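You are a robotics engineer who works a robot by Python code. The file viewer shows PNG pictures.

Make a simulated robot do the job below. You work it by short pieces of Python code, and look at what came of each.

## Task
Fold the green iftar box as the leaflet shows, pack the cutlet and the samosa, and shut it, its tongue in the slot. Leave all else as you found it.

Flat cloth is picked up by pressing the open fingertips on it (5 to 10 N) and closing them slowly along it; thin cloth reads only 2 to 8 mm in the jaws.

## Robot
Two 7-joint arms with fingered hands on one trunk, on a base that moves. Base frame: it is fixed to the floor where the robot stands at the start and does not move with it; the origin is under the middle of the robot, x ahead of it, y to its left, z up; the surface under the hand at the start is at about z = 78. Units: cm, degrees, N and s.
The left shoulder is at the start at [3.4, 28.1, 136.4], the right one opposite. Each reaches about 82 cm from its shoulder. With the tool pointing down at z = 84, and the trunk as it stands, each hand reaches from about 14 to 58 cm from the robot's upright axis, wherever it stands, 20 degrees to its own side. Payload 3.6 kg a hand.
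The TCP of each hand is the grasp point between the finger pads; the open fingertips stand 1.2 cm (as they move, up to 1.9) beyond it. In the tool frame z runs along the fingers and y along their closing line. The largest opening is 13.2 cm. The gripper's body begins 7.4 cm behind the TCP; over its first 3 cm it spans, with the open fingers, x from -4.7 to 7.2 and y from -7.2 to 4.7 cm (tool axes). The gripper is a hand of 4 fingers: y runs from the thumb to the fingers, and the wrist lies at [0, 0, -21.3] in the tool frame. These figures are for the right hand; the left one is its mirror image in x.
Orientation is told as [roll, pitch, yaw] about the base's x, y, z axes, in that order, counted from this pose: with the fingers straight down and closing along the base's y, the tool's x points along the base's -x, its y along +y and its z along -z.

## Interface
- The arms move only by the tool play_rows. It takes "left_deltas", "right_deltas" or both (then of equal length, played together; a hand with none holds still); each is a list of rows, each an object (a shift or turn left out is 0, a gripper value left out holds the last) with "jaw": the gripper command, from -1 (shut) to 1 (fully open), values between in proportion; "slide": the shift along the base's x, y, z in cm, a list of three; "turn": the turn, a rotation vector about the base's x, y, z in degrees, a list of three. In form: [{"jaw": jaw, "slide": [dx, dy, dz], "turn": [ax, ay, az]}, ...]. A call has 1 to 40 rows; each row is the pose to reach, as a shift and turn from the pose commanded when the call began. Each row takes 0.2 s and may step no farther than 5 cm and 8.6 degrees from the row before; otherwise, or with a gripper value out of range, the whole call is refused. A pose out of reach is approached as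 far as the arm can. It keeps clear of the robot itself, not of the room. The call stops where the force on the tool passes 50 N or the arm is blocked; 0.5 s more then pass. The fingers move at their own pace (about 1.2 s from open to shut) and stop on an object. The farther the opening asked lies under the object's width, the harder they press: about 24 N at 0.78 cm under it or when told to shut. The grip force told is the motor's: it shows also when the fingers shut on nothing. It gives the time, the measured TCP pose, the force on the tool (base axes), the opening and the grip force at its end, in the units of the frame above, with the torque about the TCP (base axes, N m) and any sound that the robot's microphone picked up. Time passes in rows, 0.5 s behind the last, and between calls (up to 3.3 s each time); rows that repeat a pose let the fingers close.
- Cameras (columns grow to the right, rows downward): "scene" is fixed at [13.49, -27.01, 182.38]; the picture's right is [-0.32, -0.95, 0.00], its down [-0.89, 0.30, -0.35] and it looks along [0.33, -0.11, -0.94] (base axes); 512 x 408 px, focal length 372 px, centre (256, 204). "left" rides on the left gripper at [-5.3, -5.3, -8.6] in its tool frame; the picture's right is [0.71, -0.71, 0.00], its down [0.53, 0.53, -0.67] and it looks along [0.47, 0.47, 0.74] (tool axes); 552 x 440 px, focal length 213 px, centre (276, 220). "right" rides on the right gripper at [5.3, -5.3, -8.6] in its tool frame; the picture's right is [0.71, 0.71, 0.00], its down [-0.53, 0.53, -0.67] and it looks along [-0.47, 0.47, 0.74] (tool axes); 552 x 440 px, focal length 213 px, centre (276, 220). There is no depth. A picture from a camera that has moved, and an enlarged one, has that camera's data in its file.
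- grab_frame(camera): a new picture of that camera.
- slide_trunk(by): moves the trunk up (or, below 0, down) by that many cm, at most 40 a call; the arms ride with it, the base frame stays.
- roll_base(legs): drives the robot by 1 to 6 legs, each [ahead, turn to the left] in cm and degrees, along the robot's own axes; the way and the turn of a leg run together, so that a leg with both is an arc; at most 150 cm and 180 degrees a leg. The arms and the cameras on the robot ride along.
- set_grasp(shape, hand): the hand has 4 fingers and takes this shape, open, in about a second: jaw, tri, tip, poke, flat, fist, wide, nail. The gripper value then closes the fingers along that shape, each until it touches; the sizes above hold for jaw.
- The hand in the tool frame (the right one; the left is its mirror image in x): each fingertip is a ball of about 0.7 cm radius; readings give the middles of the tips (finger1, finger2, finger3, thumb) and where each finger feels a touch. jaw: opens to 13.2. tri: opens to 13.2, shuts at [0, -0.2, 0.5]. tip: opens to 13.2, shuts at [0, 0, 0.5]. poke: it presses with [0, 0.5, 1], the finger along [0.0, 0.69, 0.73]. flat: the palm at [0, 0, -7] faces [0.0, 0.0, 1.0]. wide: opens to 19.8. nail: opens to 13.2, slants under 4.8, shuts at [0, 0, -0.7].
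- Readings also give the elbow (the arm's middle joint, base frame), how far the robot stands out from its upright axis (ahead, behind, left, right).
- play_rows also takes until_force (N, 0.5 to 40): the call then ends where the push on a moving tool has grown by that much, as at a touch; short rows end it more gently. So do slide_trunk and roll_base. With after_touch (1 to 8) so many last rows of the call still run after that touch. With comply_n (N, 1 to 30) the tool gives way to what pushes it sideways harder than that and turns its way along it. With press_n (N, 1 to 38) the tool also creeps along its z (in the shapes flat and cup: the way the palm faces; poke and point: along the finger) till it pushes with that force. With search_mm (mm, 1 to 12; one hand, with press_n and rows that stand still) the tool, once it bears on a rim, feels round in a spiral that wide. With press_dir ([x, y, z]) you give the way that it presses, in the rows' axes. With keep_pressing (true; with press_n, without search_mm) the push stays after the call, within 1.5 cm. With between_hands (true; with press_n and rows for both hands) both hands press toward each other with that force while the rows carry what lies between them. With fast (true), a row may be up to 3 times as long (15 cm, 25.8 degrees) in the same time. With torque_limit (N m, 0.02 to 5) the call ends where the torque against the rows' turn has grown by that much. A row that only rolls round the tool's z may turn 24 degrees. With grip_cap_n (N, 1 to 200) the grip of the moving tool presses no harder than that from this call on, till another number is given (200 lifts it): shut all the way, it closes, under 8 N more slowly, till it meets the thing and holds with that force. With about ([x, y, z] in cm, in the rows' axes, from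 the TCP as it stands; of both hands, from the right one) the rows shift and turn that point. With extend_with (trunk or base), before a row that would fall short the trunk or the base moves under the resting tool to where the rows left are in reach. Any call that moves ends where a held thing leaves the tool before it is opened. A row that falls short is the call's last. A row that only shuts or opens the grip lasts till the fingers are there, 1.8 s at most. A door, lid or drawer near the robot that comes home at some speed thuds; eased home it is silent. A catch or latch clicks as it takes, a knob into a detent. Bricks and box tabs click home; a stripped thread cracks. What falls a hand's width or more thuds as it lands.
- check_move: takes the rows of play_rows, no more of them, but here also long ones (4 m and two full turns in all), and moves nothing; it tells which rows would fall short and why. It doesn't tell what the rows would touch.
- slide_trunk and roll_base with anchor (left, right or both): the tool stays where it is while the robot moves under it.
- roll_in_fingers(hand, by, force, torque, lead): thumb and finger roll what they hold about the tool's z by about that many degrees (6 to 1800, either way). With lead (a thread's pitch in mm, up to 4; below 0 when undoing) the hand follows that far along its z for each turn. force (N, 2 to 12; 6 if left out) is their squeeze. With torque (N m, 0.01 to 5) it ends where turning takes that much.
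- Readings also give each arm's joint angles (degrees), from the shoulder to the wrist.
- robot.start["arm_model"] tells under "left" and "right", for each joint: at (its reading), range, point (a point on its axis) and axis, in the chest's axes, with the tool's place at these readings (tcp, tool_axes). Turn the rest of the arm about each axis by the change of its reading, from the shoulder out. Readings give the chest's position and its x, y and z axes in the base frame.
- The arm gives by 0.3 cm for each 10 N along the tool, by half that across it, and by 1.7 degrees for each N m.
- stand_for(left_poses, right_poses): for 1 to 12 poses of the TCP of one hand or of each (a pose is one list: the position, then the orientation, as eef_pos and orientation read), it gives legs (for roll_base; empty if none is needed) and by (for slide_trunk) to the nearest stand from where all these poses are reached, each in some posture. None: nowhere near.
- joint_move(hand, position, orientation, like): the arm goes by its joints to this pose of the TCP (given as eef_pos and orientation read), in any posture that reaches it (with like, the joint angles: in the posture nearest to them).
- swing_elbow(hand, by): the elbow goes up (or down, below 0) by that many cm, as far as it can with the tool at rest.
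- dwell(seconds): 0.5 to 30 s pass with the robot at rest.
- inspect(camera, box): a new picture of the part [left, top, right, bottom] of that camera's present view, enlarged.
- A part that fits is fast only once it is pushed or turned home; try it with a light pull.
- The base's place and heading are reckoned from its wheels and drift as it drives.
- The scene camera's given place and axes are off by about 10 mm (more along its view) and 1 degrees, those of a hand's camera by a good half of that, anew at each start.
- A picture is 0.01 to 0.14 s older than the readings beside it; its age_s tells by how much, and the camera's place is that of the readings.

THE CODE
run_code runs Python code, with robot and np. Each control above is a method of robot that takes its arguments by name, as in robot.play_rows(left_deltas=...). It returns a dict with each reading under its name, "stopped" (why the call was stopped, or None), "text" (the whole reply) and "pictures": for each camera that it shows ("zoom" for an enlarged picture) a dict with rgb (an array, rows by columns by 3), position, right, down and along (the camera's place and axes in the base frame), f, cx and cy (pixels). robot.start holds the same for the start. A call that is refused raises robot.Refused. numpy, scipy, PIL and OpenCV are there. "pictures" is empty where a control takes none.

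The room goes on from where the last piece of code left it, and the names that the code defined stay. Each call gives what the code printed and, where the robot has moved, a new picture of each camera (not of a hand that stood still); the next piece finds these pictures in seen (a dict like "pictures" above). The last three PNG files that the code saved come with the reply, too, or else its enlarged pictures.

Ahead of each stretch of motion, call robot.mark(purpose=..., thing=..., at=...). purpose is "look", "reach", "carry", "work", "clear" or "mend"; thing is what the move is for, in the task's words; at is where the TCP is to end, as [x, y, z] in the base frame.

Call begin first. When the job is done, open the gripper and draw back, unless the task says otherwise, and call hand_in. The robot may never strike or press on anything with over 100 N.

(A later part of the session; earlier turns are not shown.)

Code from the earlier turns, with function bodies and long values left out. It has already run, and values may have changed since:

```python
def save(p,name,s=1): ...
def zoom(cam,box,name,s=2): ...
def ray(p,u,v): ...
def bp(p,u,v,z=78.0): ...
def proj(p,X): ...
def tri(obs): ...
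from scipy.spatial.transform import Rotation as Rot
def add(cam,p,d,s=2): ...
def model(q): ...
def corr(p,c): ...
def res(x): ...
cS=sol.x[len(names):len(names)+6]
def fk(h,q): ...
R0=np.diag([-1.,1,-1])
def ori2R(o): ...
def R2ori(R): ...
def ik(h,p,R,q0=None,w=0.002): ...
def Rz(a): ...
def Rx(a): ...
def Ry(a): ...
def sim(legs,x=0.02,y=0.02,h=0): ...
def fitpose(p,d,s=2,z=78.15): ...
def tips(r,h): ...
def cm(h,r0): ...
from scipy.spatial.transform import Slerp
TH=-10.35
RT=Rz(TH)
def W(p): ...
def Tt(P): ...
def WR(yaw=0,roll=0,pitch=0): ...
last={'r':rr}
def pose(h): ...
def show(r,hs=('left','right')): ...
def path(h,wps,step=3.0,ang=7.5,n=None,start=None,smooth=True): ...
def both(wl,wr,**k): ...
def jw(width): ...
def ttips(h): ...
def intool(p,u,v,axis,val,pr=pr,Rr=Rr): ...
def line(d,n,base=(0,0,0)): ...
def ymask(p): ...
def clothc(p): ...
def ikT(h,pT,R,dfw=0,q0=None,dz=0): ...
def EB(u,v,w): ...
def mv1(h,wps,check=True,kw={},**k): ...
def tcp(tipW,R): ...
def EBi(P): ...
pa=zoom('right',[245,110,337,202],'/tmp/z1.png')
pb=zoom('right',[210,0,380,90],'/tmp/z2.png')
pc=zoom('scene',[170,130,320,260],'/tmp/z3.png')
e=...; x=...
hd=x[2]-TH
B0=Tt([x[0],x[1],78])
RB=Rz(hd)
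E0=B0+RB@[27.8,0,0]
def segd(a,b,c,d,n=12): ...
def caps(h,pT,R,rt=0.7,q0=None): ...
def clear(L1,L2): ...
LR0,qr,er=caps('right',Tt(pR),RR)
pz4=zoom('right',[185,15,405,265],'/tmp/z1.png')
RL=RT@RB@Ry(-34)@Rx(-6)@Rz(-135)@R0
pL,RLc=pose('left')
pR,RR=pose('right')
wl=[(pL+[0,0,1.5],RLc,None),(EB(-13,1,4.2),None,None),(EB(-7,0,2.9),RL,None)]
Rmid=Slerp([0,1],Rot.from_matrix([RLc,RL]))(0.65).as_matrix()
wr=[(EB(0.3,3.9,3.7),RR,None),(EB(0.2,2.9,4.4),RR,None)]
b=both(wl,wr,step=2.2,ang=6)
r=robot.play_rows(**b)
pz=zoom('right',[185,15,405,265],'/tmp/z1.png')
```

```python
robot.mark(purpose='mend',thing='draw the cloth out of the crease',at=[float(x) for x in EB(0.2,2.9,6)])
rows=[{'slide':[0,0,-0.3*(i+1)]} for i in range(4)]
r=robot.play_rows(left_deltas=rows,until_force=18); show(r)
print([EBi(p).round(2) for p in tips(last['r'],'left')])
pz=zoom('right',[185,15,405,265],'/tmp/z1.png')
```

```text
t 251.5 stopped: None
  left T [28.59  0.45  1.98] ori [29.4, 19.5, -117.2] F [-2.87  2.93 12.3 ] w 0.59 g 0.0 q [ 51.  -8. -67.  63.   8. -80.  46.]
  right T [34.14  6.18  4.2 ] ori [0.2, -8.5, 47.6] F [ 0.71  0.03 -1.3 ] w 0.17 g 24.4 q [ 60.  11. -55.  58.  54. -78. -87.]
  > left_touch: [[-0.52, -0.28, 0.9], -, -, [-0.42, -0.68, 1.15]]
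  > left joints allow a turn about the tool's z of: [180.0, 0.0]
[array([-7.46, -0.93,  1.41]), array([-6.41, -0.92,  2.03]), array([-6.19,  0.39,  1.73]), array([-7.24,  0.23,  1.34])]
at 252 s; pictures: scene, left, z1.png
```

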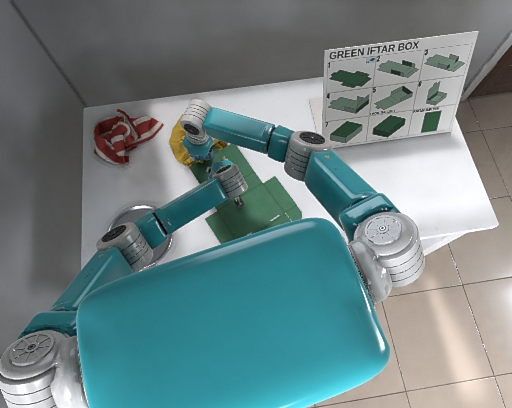

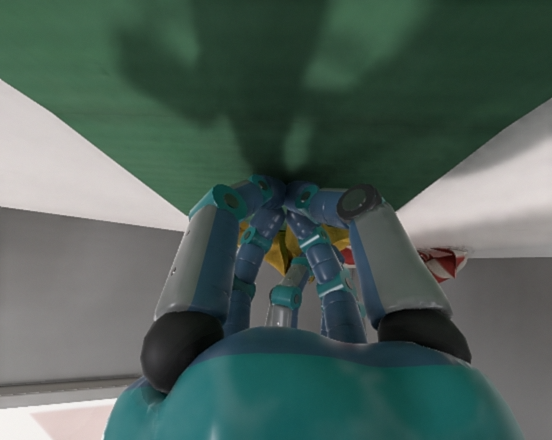

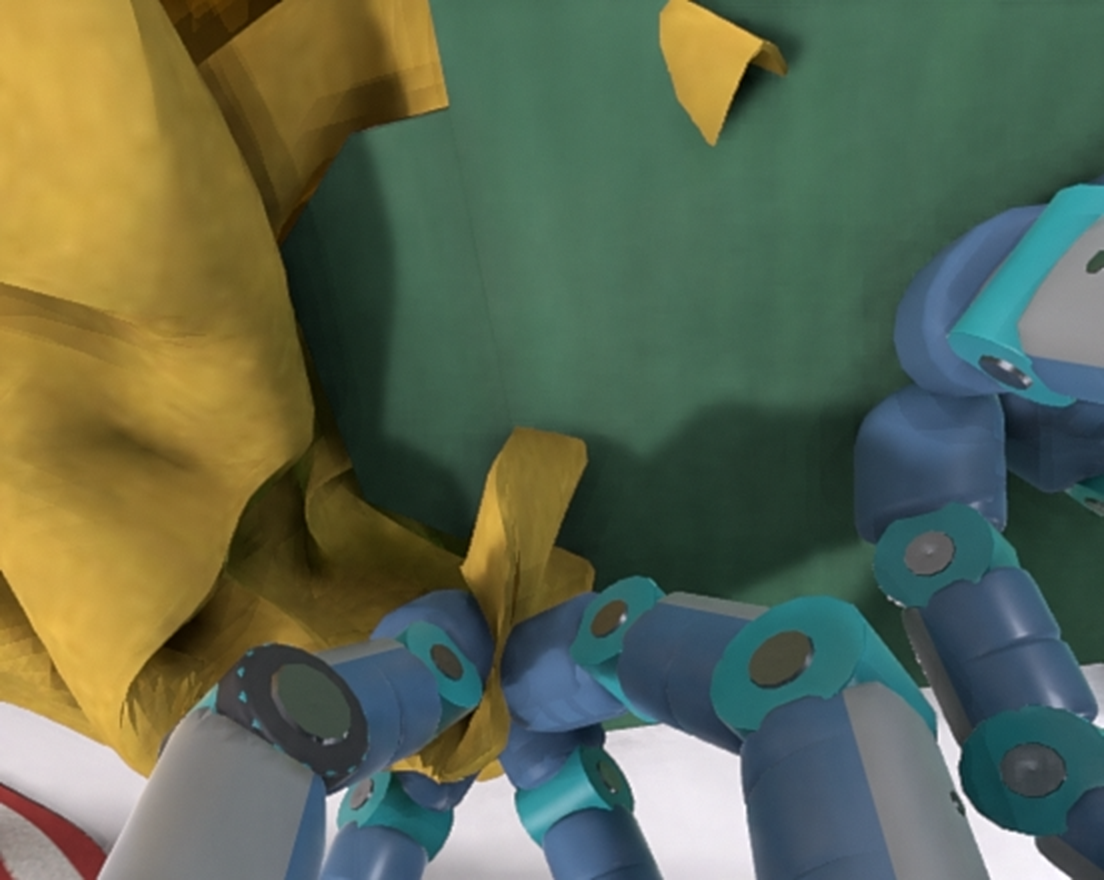

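```python
rows=[{'slide':[float(x) for x in RT@RB@[0,0.08*(i+1),0.3*(i+1)]]} for i in range(9)]
r=robot.play_rows(right_deltas=rows,until_force=10); show(r)
print([EBi(p).round(2) for p in tips(last['r'],'right')])
pz=zoom('right',[185,15,405,265],'/tmp/z1.png')
pz2=zoom('scene',[165,85,295,200],'/tmp/z2.png')
```

```text
t 253.8 stopped: None
  left T [28.73  0.37  2.31] ori [29.5, 19.6, -117.4] F [-0.96  2.47 16.9 ] w 0.65 g 0.0 q [ 51.  -8. -67.  64.   8. -80.  45.]
  right T [33.65  6.77  6.83] ori [0.3, -8.4, 47.5] F [ 0.78 -2.6  -7.4 ] w 0.09 g 24.4 q [ 61.  12. -54.  61.  55. -82. -85.]
  > left_touch: [[-0.81, -0.42, 1.22], -, -, [-0.41, -0.93, 1.12]]
  > right joints allow a turn about the tool's z of: [210.0, -90.0]
[array([-0.44,  3.1 ,  7.05]), array([-0.01,  3.88,  6.05]), array([0.89, 3.81, 6.48]), array([0.69, 2.63, 6.15])]
at 254 s; pictures: scene, right, z1.png, z2.png
```

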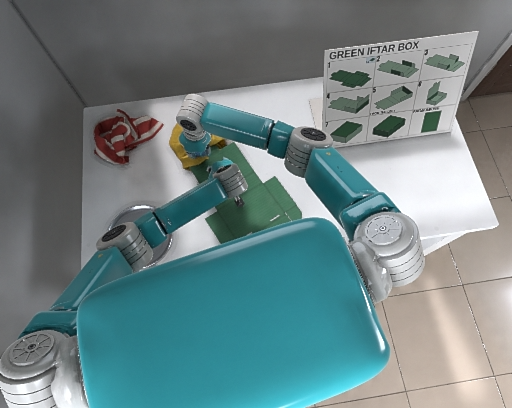

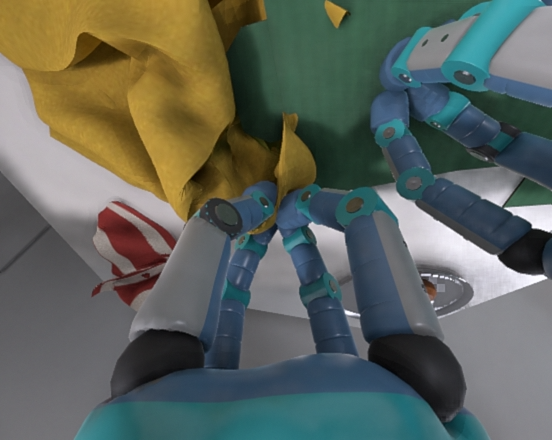

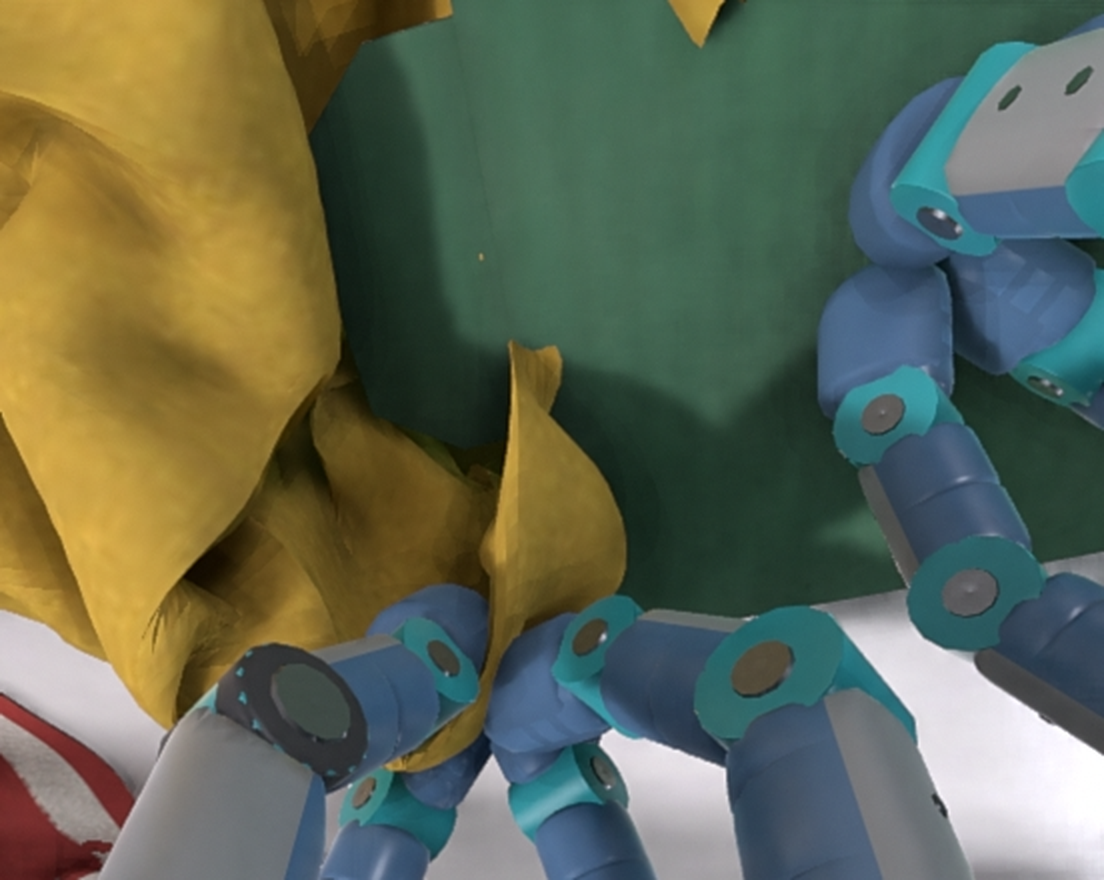

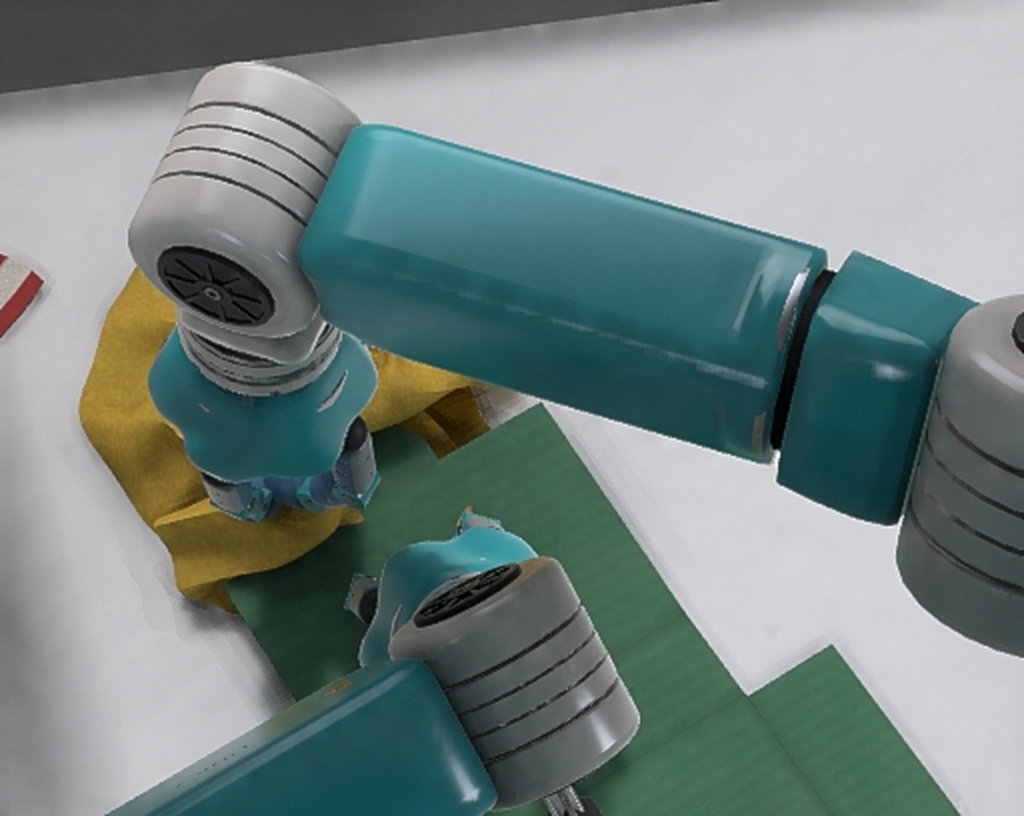

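```python
rows=[{'slide':[float(x) for x in RT@RB@[0,0.06*(i+1),0.2*(i+1)]]} for i in range(10)]
r=robot.play_rows(right_deltas=rows,until_force=8); show(r)
print([EBi(p).round(2) for p in tips(last['r'],'right')])
pz=zoom('right',[185,15,405,265],'/tmp/z1.png')
pz2=zoom('scene',[165,85,295,200],'/tmp/z2.png')
```

```text
t 256.3 stopped: None
  left T [28.79  0.43  2.44] ori [29.5, 19.6, -117.2] F [-4.45  3.76 19.1 ] w 0.48 g 0.0 q [ 51.  -8. -67.  64.   8. -80.  45.]
  right T [33.28  7.35  8.93] ori [0.2, -8.3, 47.5] F [ 0.59 -3.25 -8.5 ] w 0.01 g 23.9 q [ 63.  12. -54.  63.  55. -84. -83.]
  > left_touch: [[-1.0, -0.38, 1.27], -, -, [-0.37, -0.98, 1.16]]
  > right joints allow a turn about the tool's z of: [210.0, -90.0]
[array([-0.56,  3.75,  9.08]), array([0.05, 4.17, 8.09]), array([0.4 , 4.27, 8.63]), array([0.75, 3.22, 8.04])]
at 256 s; pictures: scene, right, z1.png, z2.png
```

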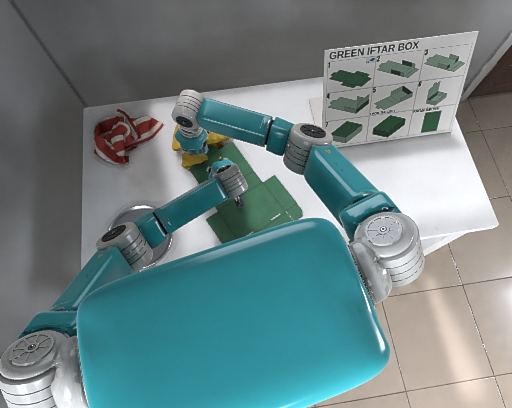

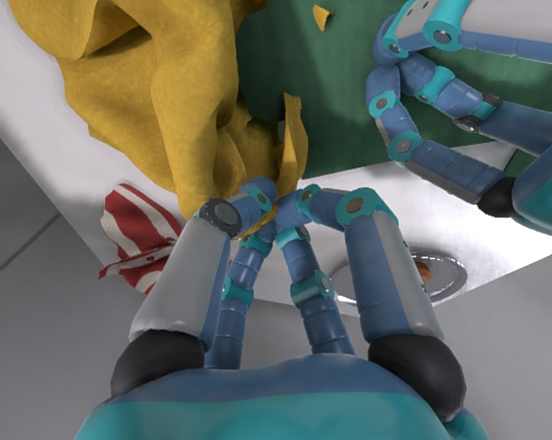

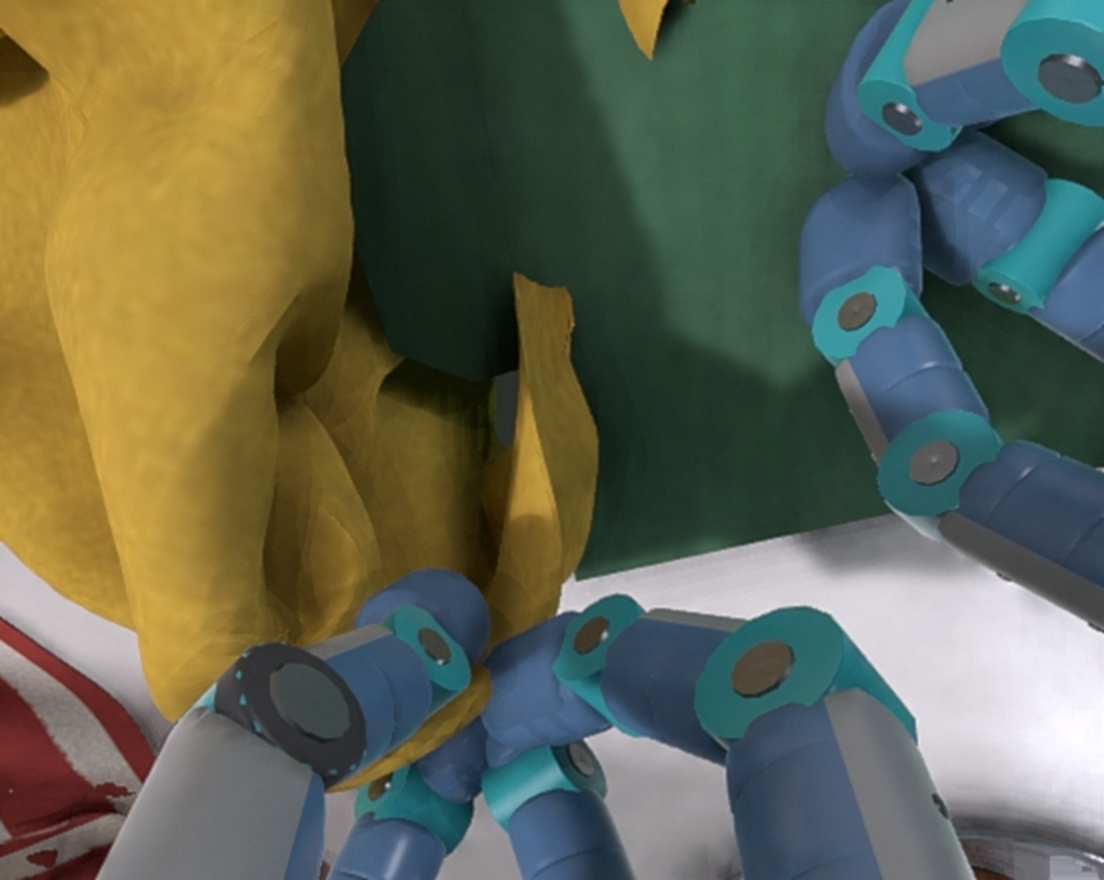

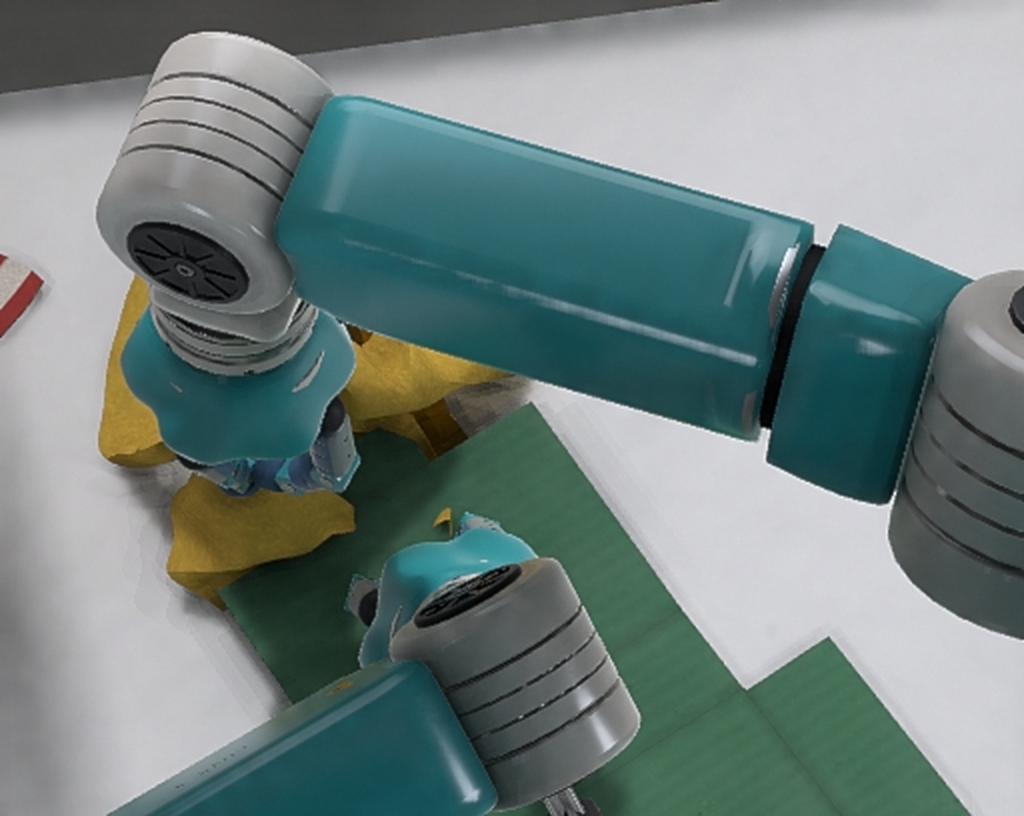

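```python
pR,RR=pose('right')
robot.mark(purpose='mend',thing='lay the yellow cloth beside the tongue',at=[float(x) for x in EB(3,7,3.4)])
r=mv1('right',[(EB(1.4,5.3,6.6),RR,None),(EB(3,7,3.4),RR,None)],step=1.3,kw={})
pz=zoom('right',[150,0,405,265],'/tmp/z1.png')
pz2=zoom('scene',[165,85,315,235],'/tmp/z2.png')
```

```text
t 258.1 stopped: None
  right T [34.9  11.25  3.76] ori [0.2, -8.3, 47.5] F [-1.08 -3.55 -0.3 ] w 0.01 g 24.1 q [ 68.  -2. -54.  33.  55. -72. -94.]
  > left_touch: [-, -, -, [-0.43, -1.15, 1.17]]
  > right joints allow a turn about the tool's z of: [260.0, -80.0]
at 258 s; pictures: scene, right, left, z1.png, z2.png
```

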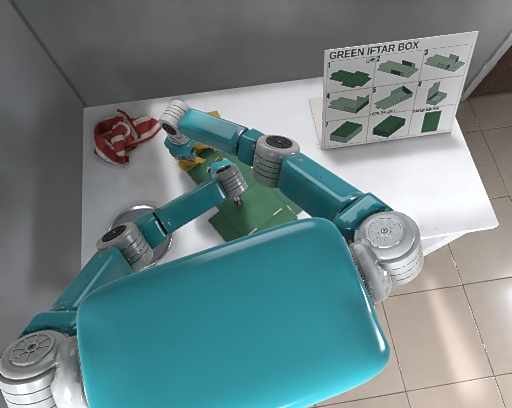

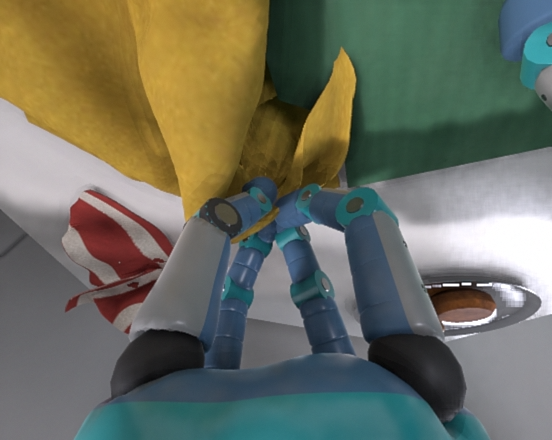

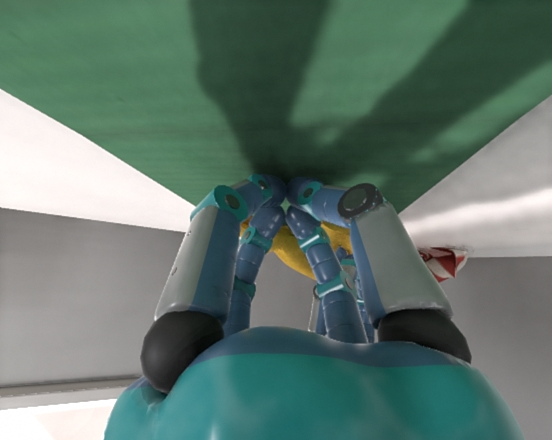

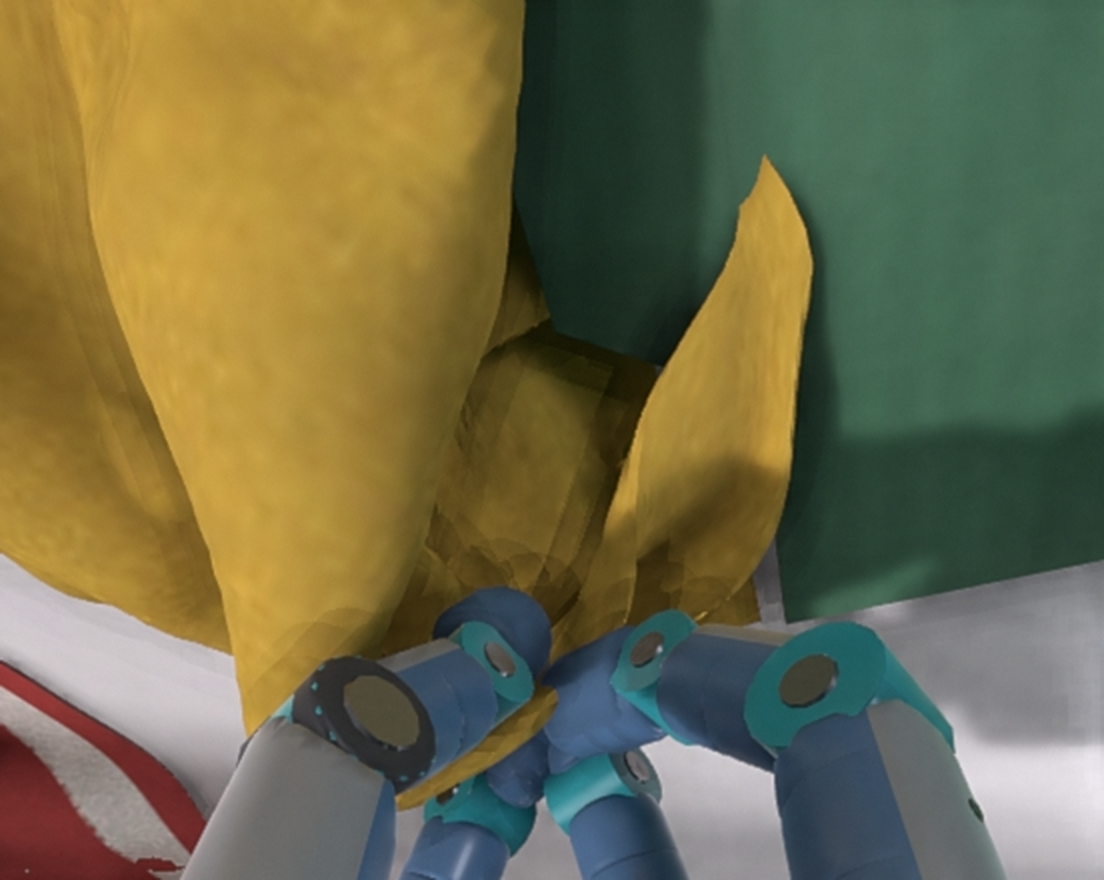

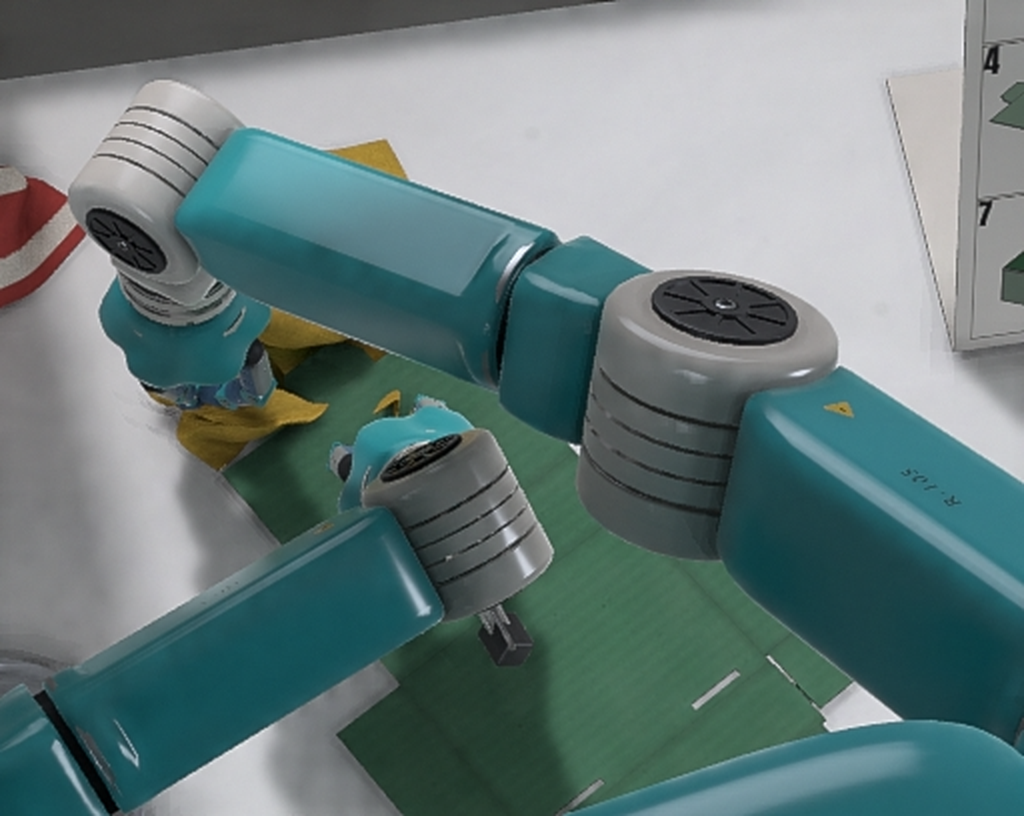

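```python
def refit(p,d):
    global hd,B0,RB,E0
    x,e=fitpose(corr(p,cS),d); hd=x[2]-TH; B0=Tt([x[0],x[1],78]); RB=Rz(hd); E0=B0+RB@[27.8,0,0]
    print('origin',B0,'heading',round(hd,1),'scale',round(x[3],3),'err',round(e,2),'E0',E0)
refit(pz2,dict(notchR=(769,657),slotR_bi=(693,705),slotR_bo=(736,672),sideL_back=(337,734),backL=(397,684)))
for n,p,(u,v) in (('thin',pz,(765,157)),('lidcorner',pz,(785,622)),('tipL',pz,(552,331)),('chamL',pz,(660,366)),('lidedge',pz,(776,540)),('leftedge',pz,(1104,562))):
    print(n,[EBi(bp(p,u/2,v/2,78+z)).round(2) for z in (0.6,1.0,1.5)])
pa=zoom('right',[290,0,400,110],'/tmp/z1.png')
print(last['r']['text'])
```

```text
origin [ 11.19 -10.39   0.  ] heading 30.8 scale 1.004 err 0.09 E0 [35.08  3.83  0.  ]
thin [array([-0.55,  0.99,  0.6 ]), array([-0.51,  0.91,  1.  ]), array([-0.47,  0.82,  1.5 ])]
lidcorner [array([-0.22,  8.15,  0.6 ]), array([-0.2 ,  7.81,  1.  ]), array([-0.17,  7.39,  1.5 ])]
tipL [array([2.48, 2.08, 0.6 ]), array([2.41, 1.96, 1.  ]), array([2.31, 1.82, 1.5 ])]
chamL [array([1.12, 2.97, 0.6 ]), array([1.09, 2.82, 1.  ]), array([1.05, 2.63, 1.5 ])]
lidedge [array([-0.22,  6.3 ,  0.6 ]), array([-0.2 ,  6.03,  1.  ]), array([-0.17,  5.69,  1.5 ])]
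leftedge [array([-5.34,  8.06,  0.6 ]), array([-5.13,  7.73,  1.  ]), array([-4.87,  7.31,  1.5 ])]
clock: 258.1
left_eef_pos: [64.98, -32.63, 80.05]
left_orientation: [29.3, 19.7, -117.1]
left_wrist_force: [1.8, 4.3, 9.9]
left_moment: [0.1, -0.02, -0.02]
left_width: 0.64
left_gripper_force: 0.0
left_shape: jaw
left_fingertips: [[-0.96, 0.0, 0.59], [-0.04, 1.02, 0.39], [0.95, -0.06, 0.66], [-0.04, -1.01, 0.47]]
left_touch: [-, -, -, [-0.43, -1.15, 1.17]]
left_joint angles: [50.8, -7.6, -66.7, 63.0, 8.1, -79.8, 45.4]
left_elbow: [42.82, -6.69, 101.2]
right_eef_pos: [72.96, -23.38, 81.76]
right_orientation: [0.2, -8.3, 47.5]
right_wrist_force: [-1.7, -3.3, -0.3]
right_moment: [-0.01, 0.04, 0.0]
right_width: 0.01
right_gripper_force: 24.1
right_shape: jaw
right_fingertips: [[0.63, 0.06, -0.24], [0.04, 0.07, 0.84], [-0.38, -0.03, 0.36], [-0.01, -1.11, 0.9]]
right_joint angles: [67.5, -1.8, -53.9, 33.3, 55.2, -72.1, -94.0]
right_elbow: [49.04, -43.75, 109.36]
right joints allow a turn about the tool's z of: [260.0, -80.0]
trunk travel left (down, up): [-48.7, 18.8]
robot x, y, heading: [17.53, -24.8, 0.3]
stands out: [59.2, 26.0, 35.6, 35.5]
chest position: [17.83, -24.89, 121.09]
chest axes: [[0.9999, 0.0081, -0.0124], [-0.0081, 1.0, 0.0], [0.0124, 0.0001, 0.9999]]
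at 258 s; pictures: z1.png
```

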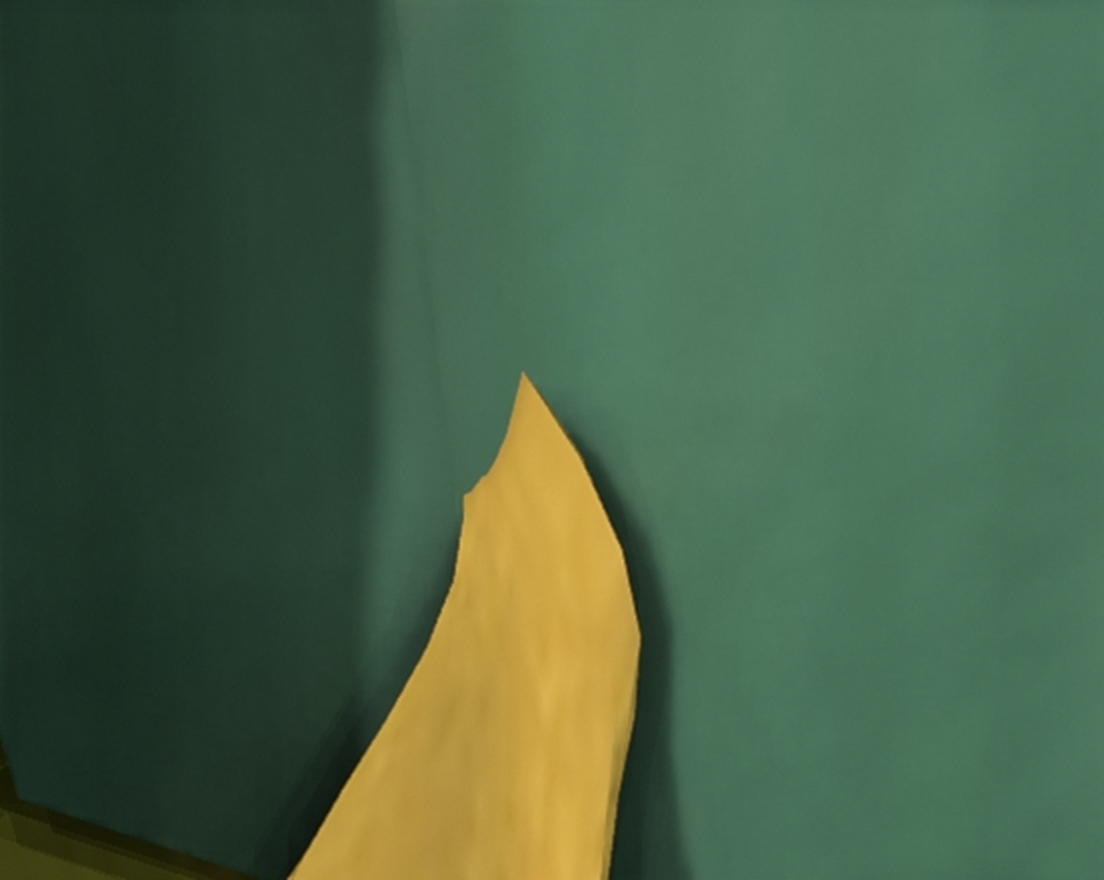

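```python
pL,RLc=pose('left');pR,RR=pose('right')
RL=RT@RB@Ry(-24)@Rx(-8)@Rz(-135)@R0
RRu=WR(yaw=45+12,roll=8,pitch=0)
LL,ql,el=caps('left',Tt(EB(-13.9,0,1.5)),RL)
for P,R_ in ((EB(1.5,5.5,6),RR),(EB(-1,4.5,11),RRu),(EB(-5.3,3.9,16.2),RRu)):
    LR,qr,er=caps('right',Tt(P),R_); print(clear(LL,LR),el,er)
robot.mark(purpose='mend',thing='hold the back wall of the box',at=[float(x) for x in EB(-13.9,0,1.5)])
b=both([(pL+[0,0,1.1]+RT@RB@[-1.5,0,0],RLc,None),(EB(-12.5,0,2.8),RL,None),(EB(-13.9,0,2.1),RL,None)],[(EB(2.2,5.8,4.2),RR,None),(EB(1.5,5.0,5.6),RR,None)],step=2.0)
print(len(b['left_deltas']),robot.check_move(**b)['text'])
r=robot.play_rows(**b); show(r)
if not r['stopped']:
    r=robot.play_rows(left_deltas=[{'slide':[0,0,-0.2*min(i+1,3)]} for i in range(6)],press_n=14,press_dir=[0,0,-1],keep_pressing=True); show(r)
print([EBi(p).round(2) for p in tips(last['r'],'left')])
pz=zoom('right',[150,0,405,265],'/tmp/z1.png')
pz2=zoom('scene',[165,85,315,235],'/tmp/z2.png')
```

```text
(np.float64(2.65), 'wrist', 'fore') 0.00010995047848267066 0.0008304138847943538
(np.float64(5.88), 'wrist', 'fore') 0.00010995047848267066 0.0010264796596519896
(np.float64(5.6), 'wrist', 'f01') 0.00010995047848267066 0.0012337881374436272
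4 every row is in reach
left fingertips at the last pose, as now bent (base frame): [[58.6, -36.5, 78.9], [59.7, -36.1, 79.6], [59.4, -34.8, 79.3], [58.2, -35.3, 78.8]]
right fingertips at the last pose, as now bent (base frame): [[71.0, -25.8, 83.6], [71.4, -25.2, 82.6], [71.7, -25.0, 83.1], [72.3, -26.0, 82.5]]
t 260.7 stopped: None
  left T [22.91 -3.6   1.8 ] ori [22.5, 11.1, -114.2] F [-1.67  0.81  3.6 ] w 0.5 g 0.1 q [ 58.  -8. -77.  67.  28. -82.  62.]
  right T [33.71  9.06  5.53] ori [0.2, -8.5, 47.5] F [-0.24 -0.35  0.4 ] w 0.01 g 24.2 q [ 63.   7. -54.  53.  54. -79. -87.]
  > left_touch: [-, -, -, [-0.3, -0.88, 1.26]]
  > left joints allow a turn about the tool's z of: [100.0, 0.0]
  > right joints allow a turn about the tool's z of: [150.0, -90.0]
t 262.4 stopped: None
  left T [23.02 -3.54  1.54] ori [22.9, 11.0, -114.1] F [-1.61  2.15 15.3 ] w 0.62 g 0.1 q [ 58.  -8. -77.  66.  28. -82.  61.]
  right T [33.84  9.12  5.55] ori [0.2, -8.5, 47.5] F [1.06 0.3  0.5 ] w 0.01 g 23.8 q [ 63.   7. -55.  52.  54. -79. -87.]
  > left_mean force: [-0.87, 1.54, 14.96]
  > left_touch: [[-0.72, -0.42, 1.15], -, -, [-0.41, -0.69, 1.11]]
  > right_mean force: [-0.28, 0.12, -0.09]
  > left joints allow a turn about the tool's z of: [100.0, 0.0]
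[array([-14.58,  -0.84,   0.9 ]), array([-13.39,  -0.96,   1.57]), array([-13.25,   0.45,   1.1 ]), array([-14.4 ,   0.3 ,   0.93])]
at 262 s; pictures: scene, right, left, z1.png, z2.png
```

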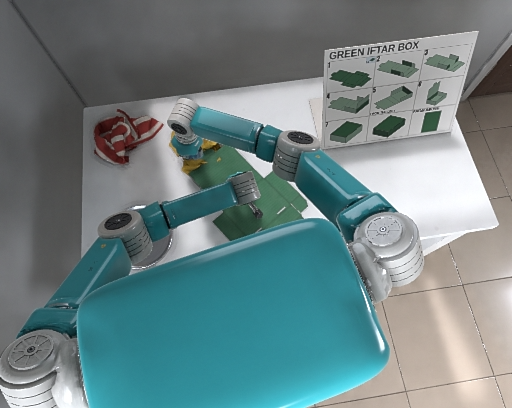

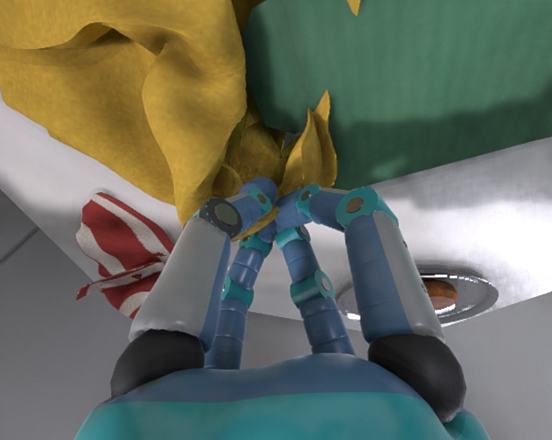

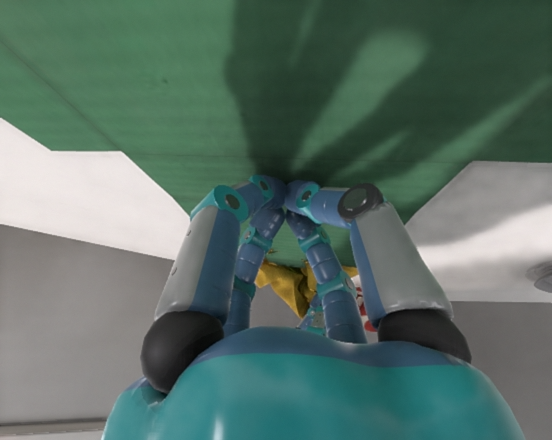

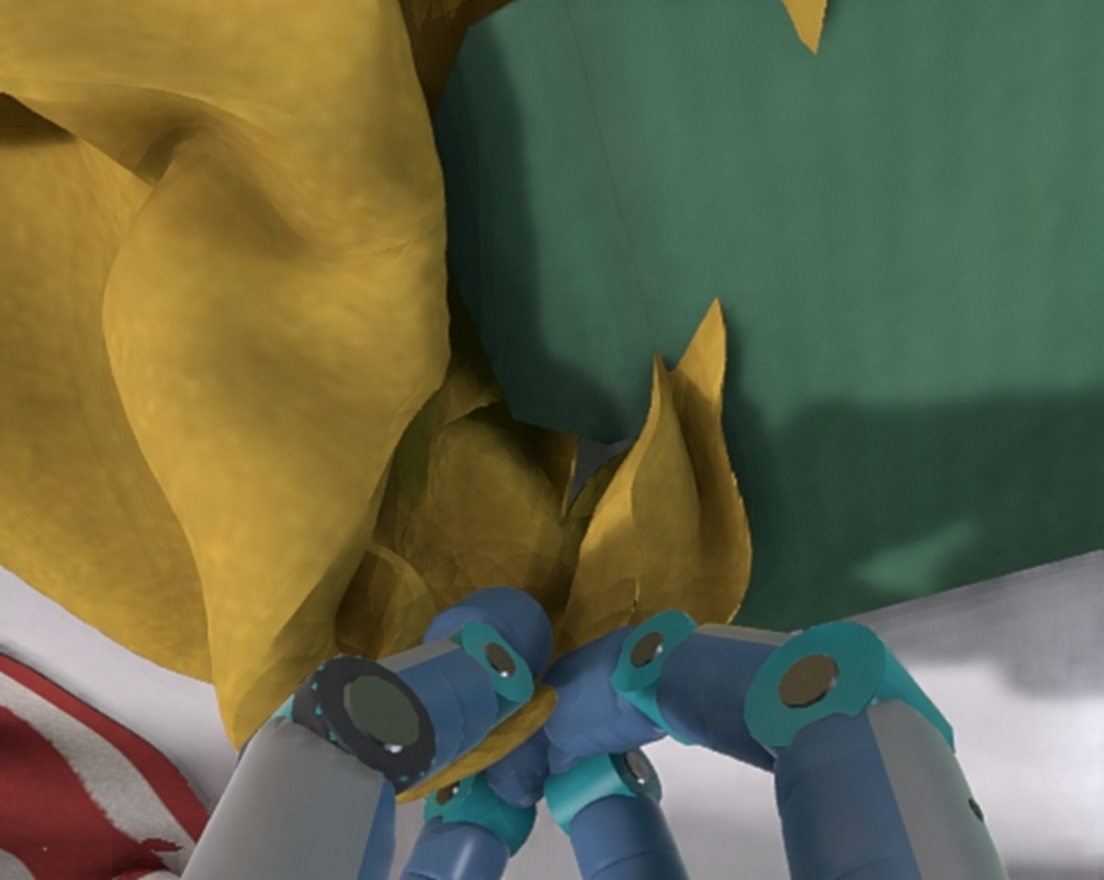

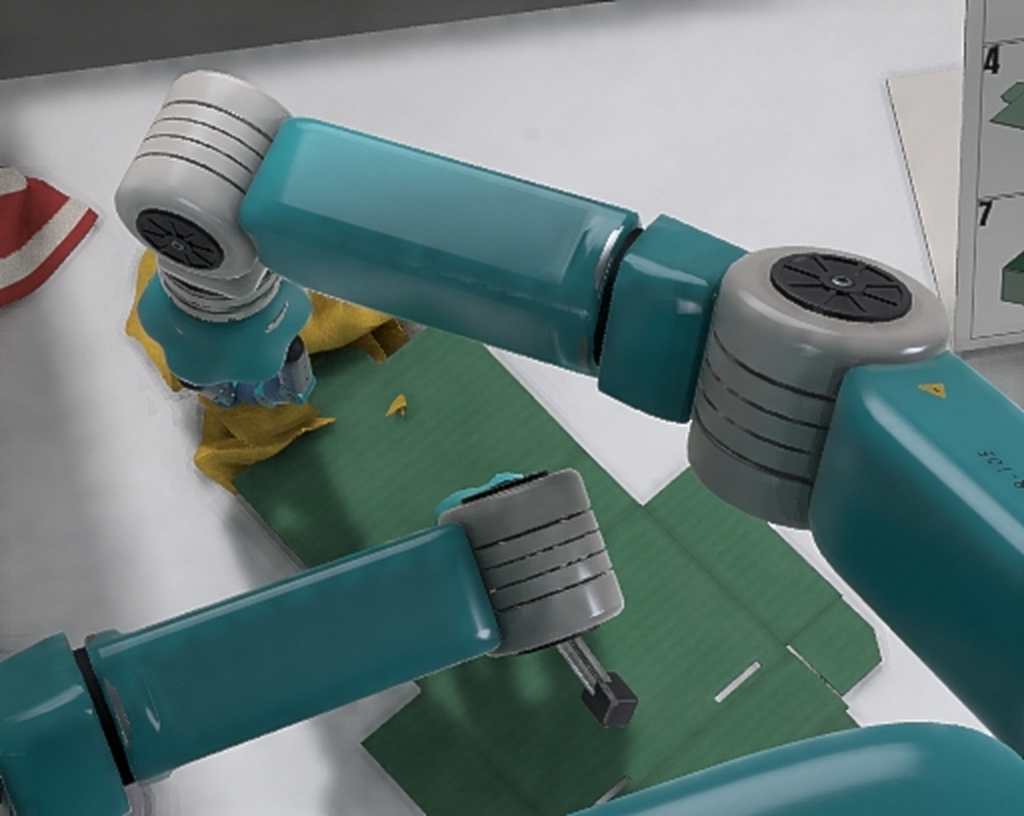

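```python
refit(pz2,dict(notchR=(790,646),slotR_bi=(715,696),slotR_bo=(757,662),sideL_back=(360,743),backL=(420,690),backR=(643,504),sideR_front=(841,595)))
pR,RR=pose('right')
def Eph(ph): return np.array([-11.9+11.9*np.cos(np.radians(ph)),1.3,11.9*np.sin(np.radians(ph))])
wp=[]
for ph,d in ((12,(0.12,0.42,0.9)),(32,(-0.05,0.35,0.93)),(52,(-0.2,0.35,0.91))):
    g=Eph(ph)+7.4*np.array(d)+[0,0,0.5]; wp.append((EB(*g),None,None))
wp[0]=(wp[0][0],RR,None); wp[1]=(wp[1][0],RRu,None); wp[2]=(wp[2][0],RRu,None)
robot.mark(purpose='mend',thing='raise the lid to free the yellow cloth',at=[float(x) for x in wp[-1][0]])
r=mv1('right',wp,step=1.2,kw=dict(until_force=5)); show(r,['left'])
pz=zoom('right',[120,0,450,265],'/tmp/z1.png')
pz2=zoom('scene',[165,85,315,235],'/tmp/z2.png')
```

```text
origin [ 11.36 -11.8    0.  ] heading 33.8 scale 1.004 err 0.13 E0 [34.47  3.65  0.  ]
t 268.7 stopped: None
  right T [27.08  3.49 16.41] ori [4.1, -6.9, 46.7] F [ 1.03 -0.63 -0.8 ] w 0.01 g 24.1 q [  59.   22.  -48.   90.   62. -100.  -70.]
  > left_touch: [[-0.78, -0.45, 1.08], -, -, [-0.4, -0.95, 1.13]]
  > right joints allow a turn about the tool's z of: [250.0, -100.0]
t 268.7 stopped: None
  left T [23.07 -3.56  1.58] ori [23.0, 11.1, -114.1] F [ 0.05 -0.3  13.8 ] w 0.67 g 0.1 q [ 58.  -8. -77.  67.  28. -82.  61.]
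  > left_touch: [[-0.78, -0.45, 1.08], -, -, [-0.4, -0.95, 1.13]]
  > right joints allow a turn about the tool's z of: [250.0, -100.0]
at 269 s; pictures: scene, right, z1.png, z2.png
```

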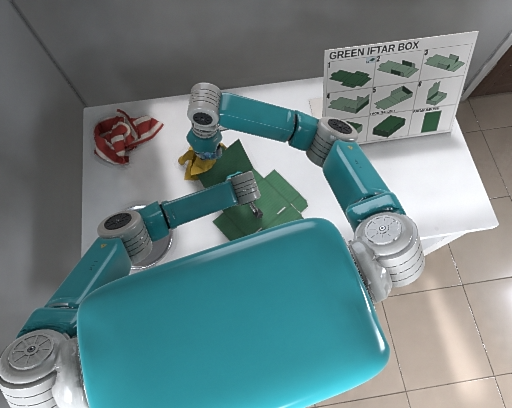

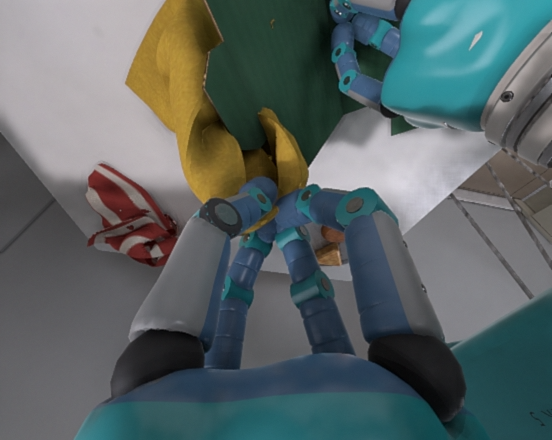

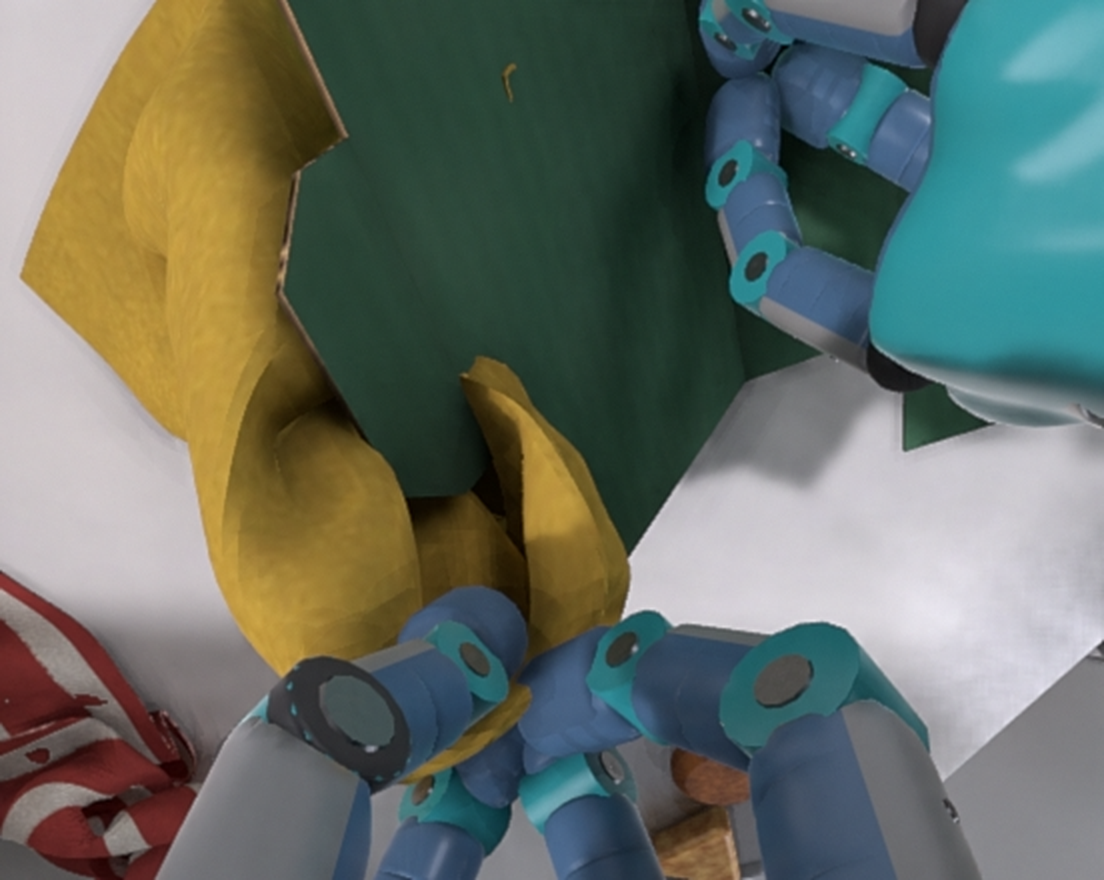

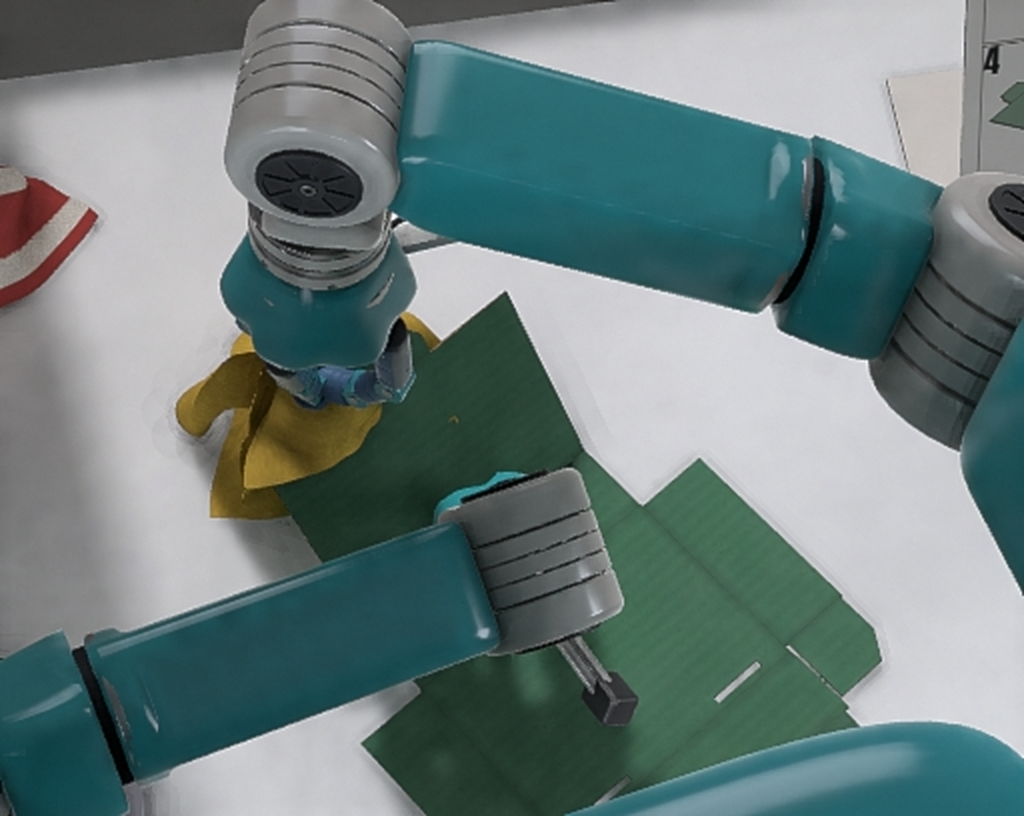

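```python
r=robot.dwell(seconds=1.5); show(r)
for n,(a,b_) in dict(rootR=((346,134),(431,349)),).items():
    P=tri([(pz,a[0]/2,a[1]/2),(corr(pz2,cS),b_[0]/2,b_[1]/2)]); print(n,P if not isinstance(P,tuple) else (EBi(P[0]),P[1]))
def lidang(p,u,v,L=11.9,vv=None):
    best=[]
    for ph in np.arange(-10,130,0.5):
        X=EB(-11.9+L*np.cos(np.radians(ph)),vv,0.15+L*np.sin(np.radians(ph))); q=proj(p,X); best.append((np.hypot(q[0]*2-u,q[1]*2-v),ph))
    return min(best)
print(lidang(corr(pz2,cS),506,291,vv=-8.13),lidang(corr(pz2,cS),431,349,vv=-2.8),lidang(pz,346,134,vv=-2.8),lidang(pz,460,377,vv=1.3))
print(EBi(bp(corr(pz2,cS),582/2,451/2,78.15)))
```

```text
t 270.9 stopped: None
  left T [23.07 -3.6   1.63] ori [23.0, 11.1, -114.1] F [ 2.01  0.67 13.3 ] w 0.71 g 0.0 q [ 58.  -8. -77.  66.  27. -82.  61.]
  right T [27.11  3.52 16.41] ori [4.1, -6.8, 46.7] F [ 0.24  0.35 -1.9 ] w 0.01 g 24.3 q [  59.   22.  -48.   90.   62. -100.  -70.]
  > left_mean force: [0.83, -0.58, 12.75]
  > left_touch: [[-0.71, -0.34, 1.1], -, -, [-0.4, -0.87, 1.05]]
  > right_mean force: [0.46, -0.11, -1.19]
rootR (array([-5.86, -2.74, 10.94]), [np.float64(0.23291354696527924), np.float64(0.2329135469652948)])
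(np.float64(1.4754074955067673), np.float64(56.0)) (np.float64(2.667274563362507), np.float64(56.0)) (np.float64(1.7880420694533161), np.float64(60.0)) (np.float64(18.527253943185016), np.float64(59.5))
[-11.3   -8.04   0.15]
at 271 s; pictures: scene
```

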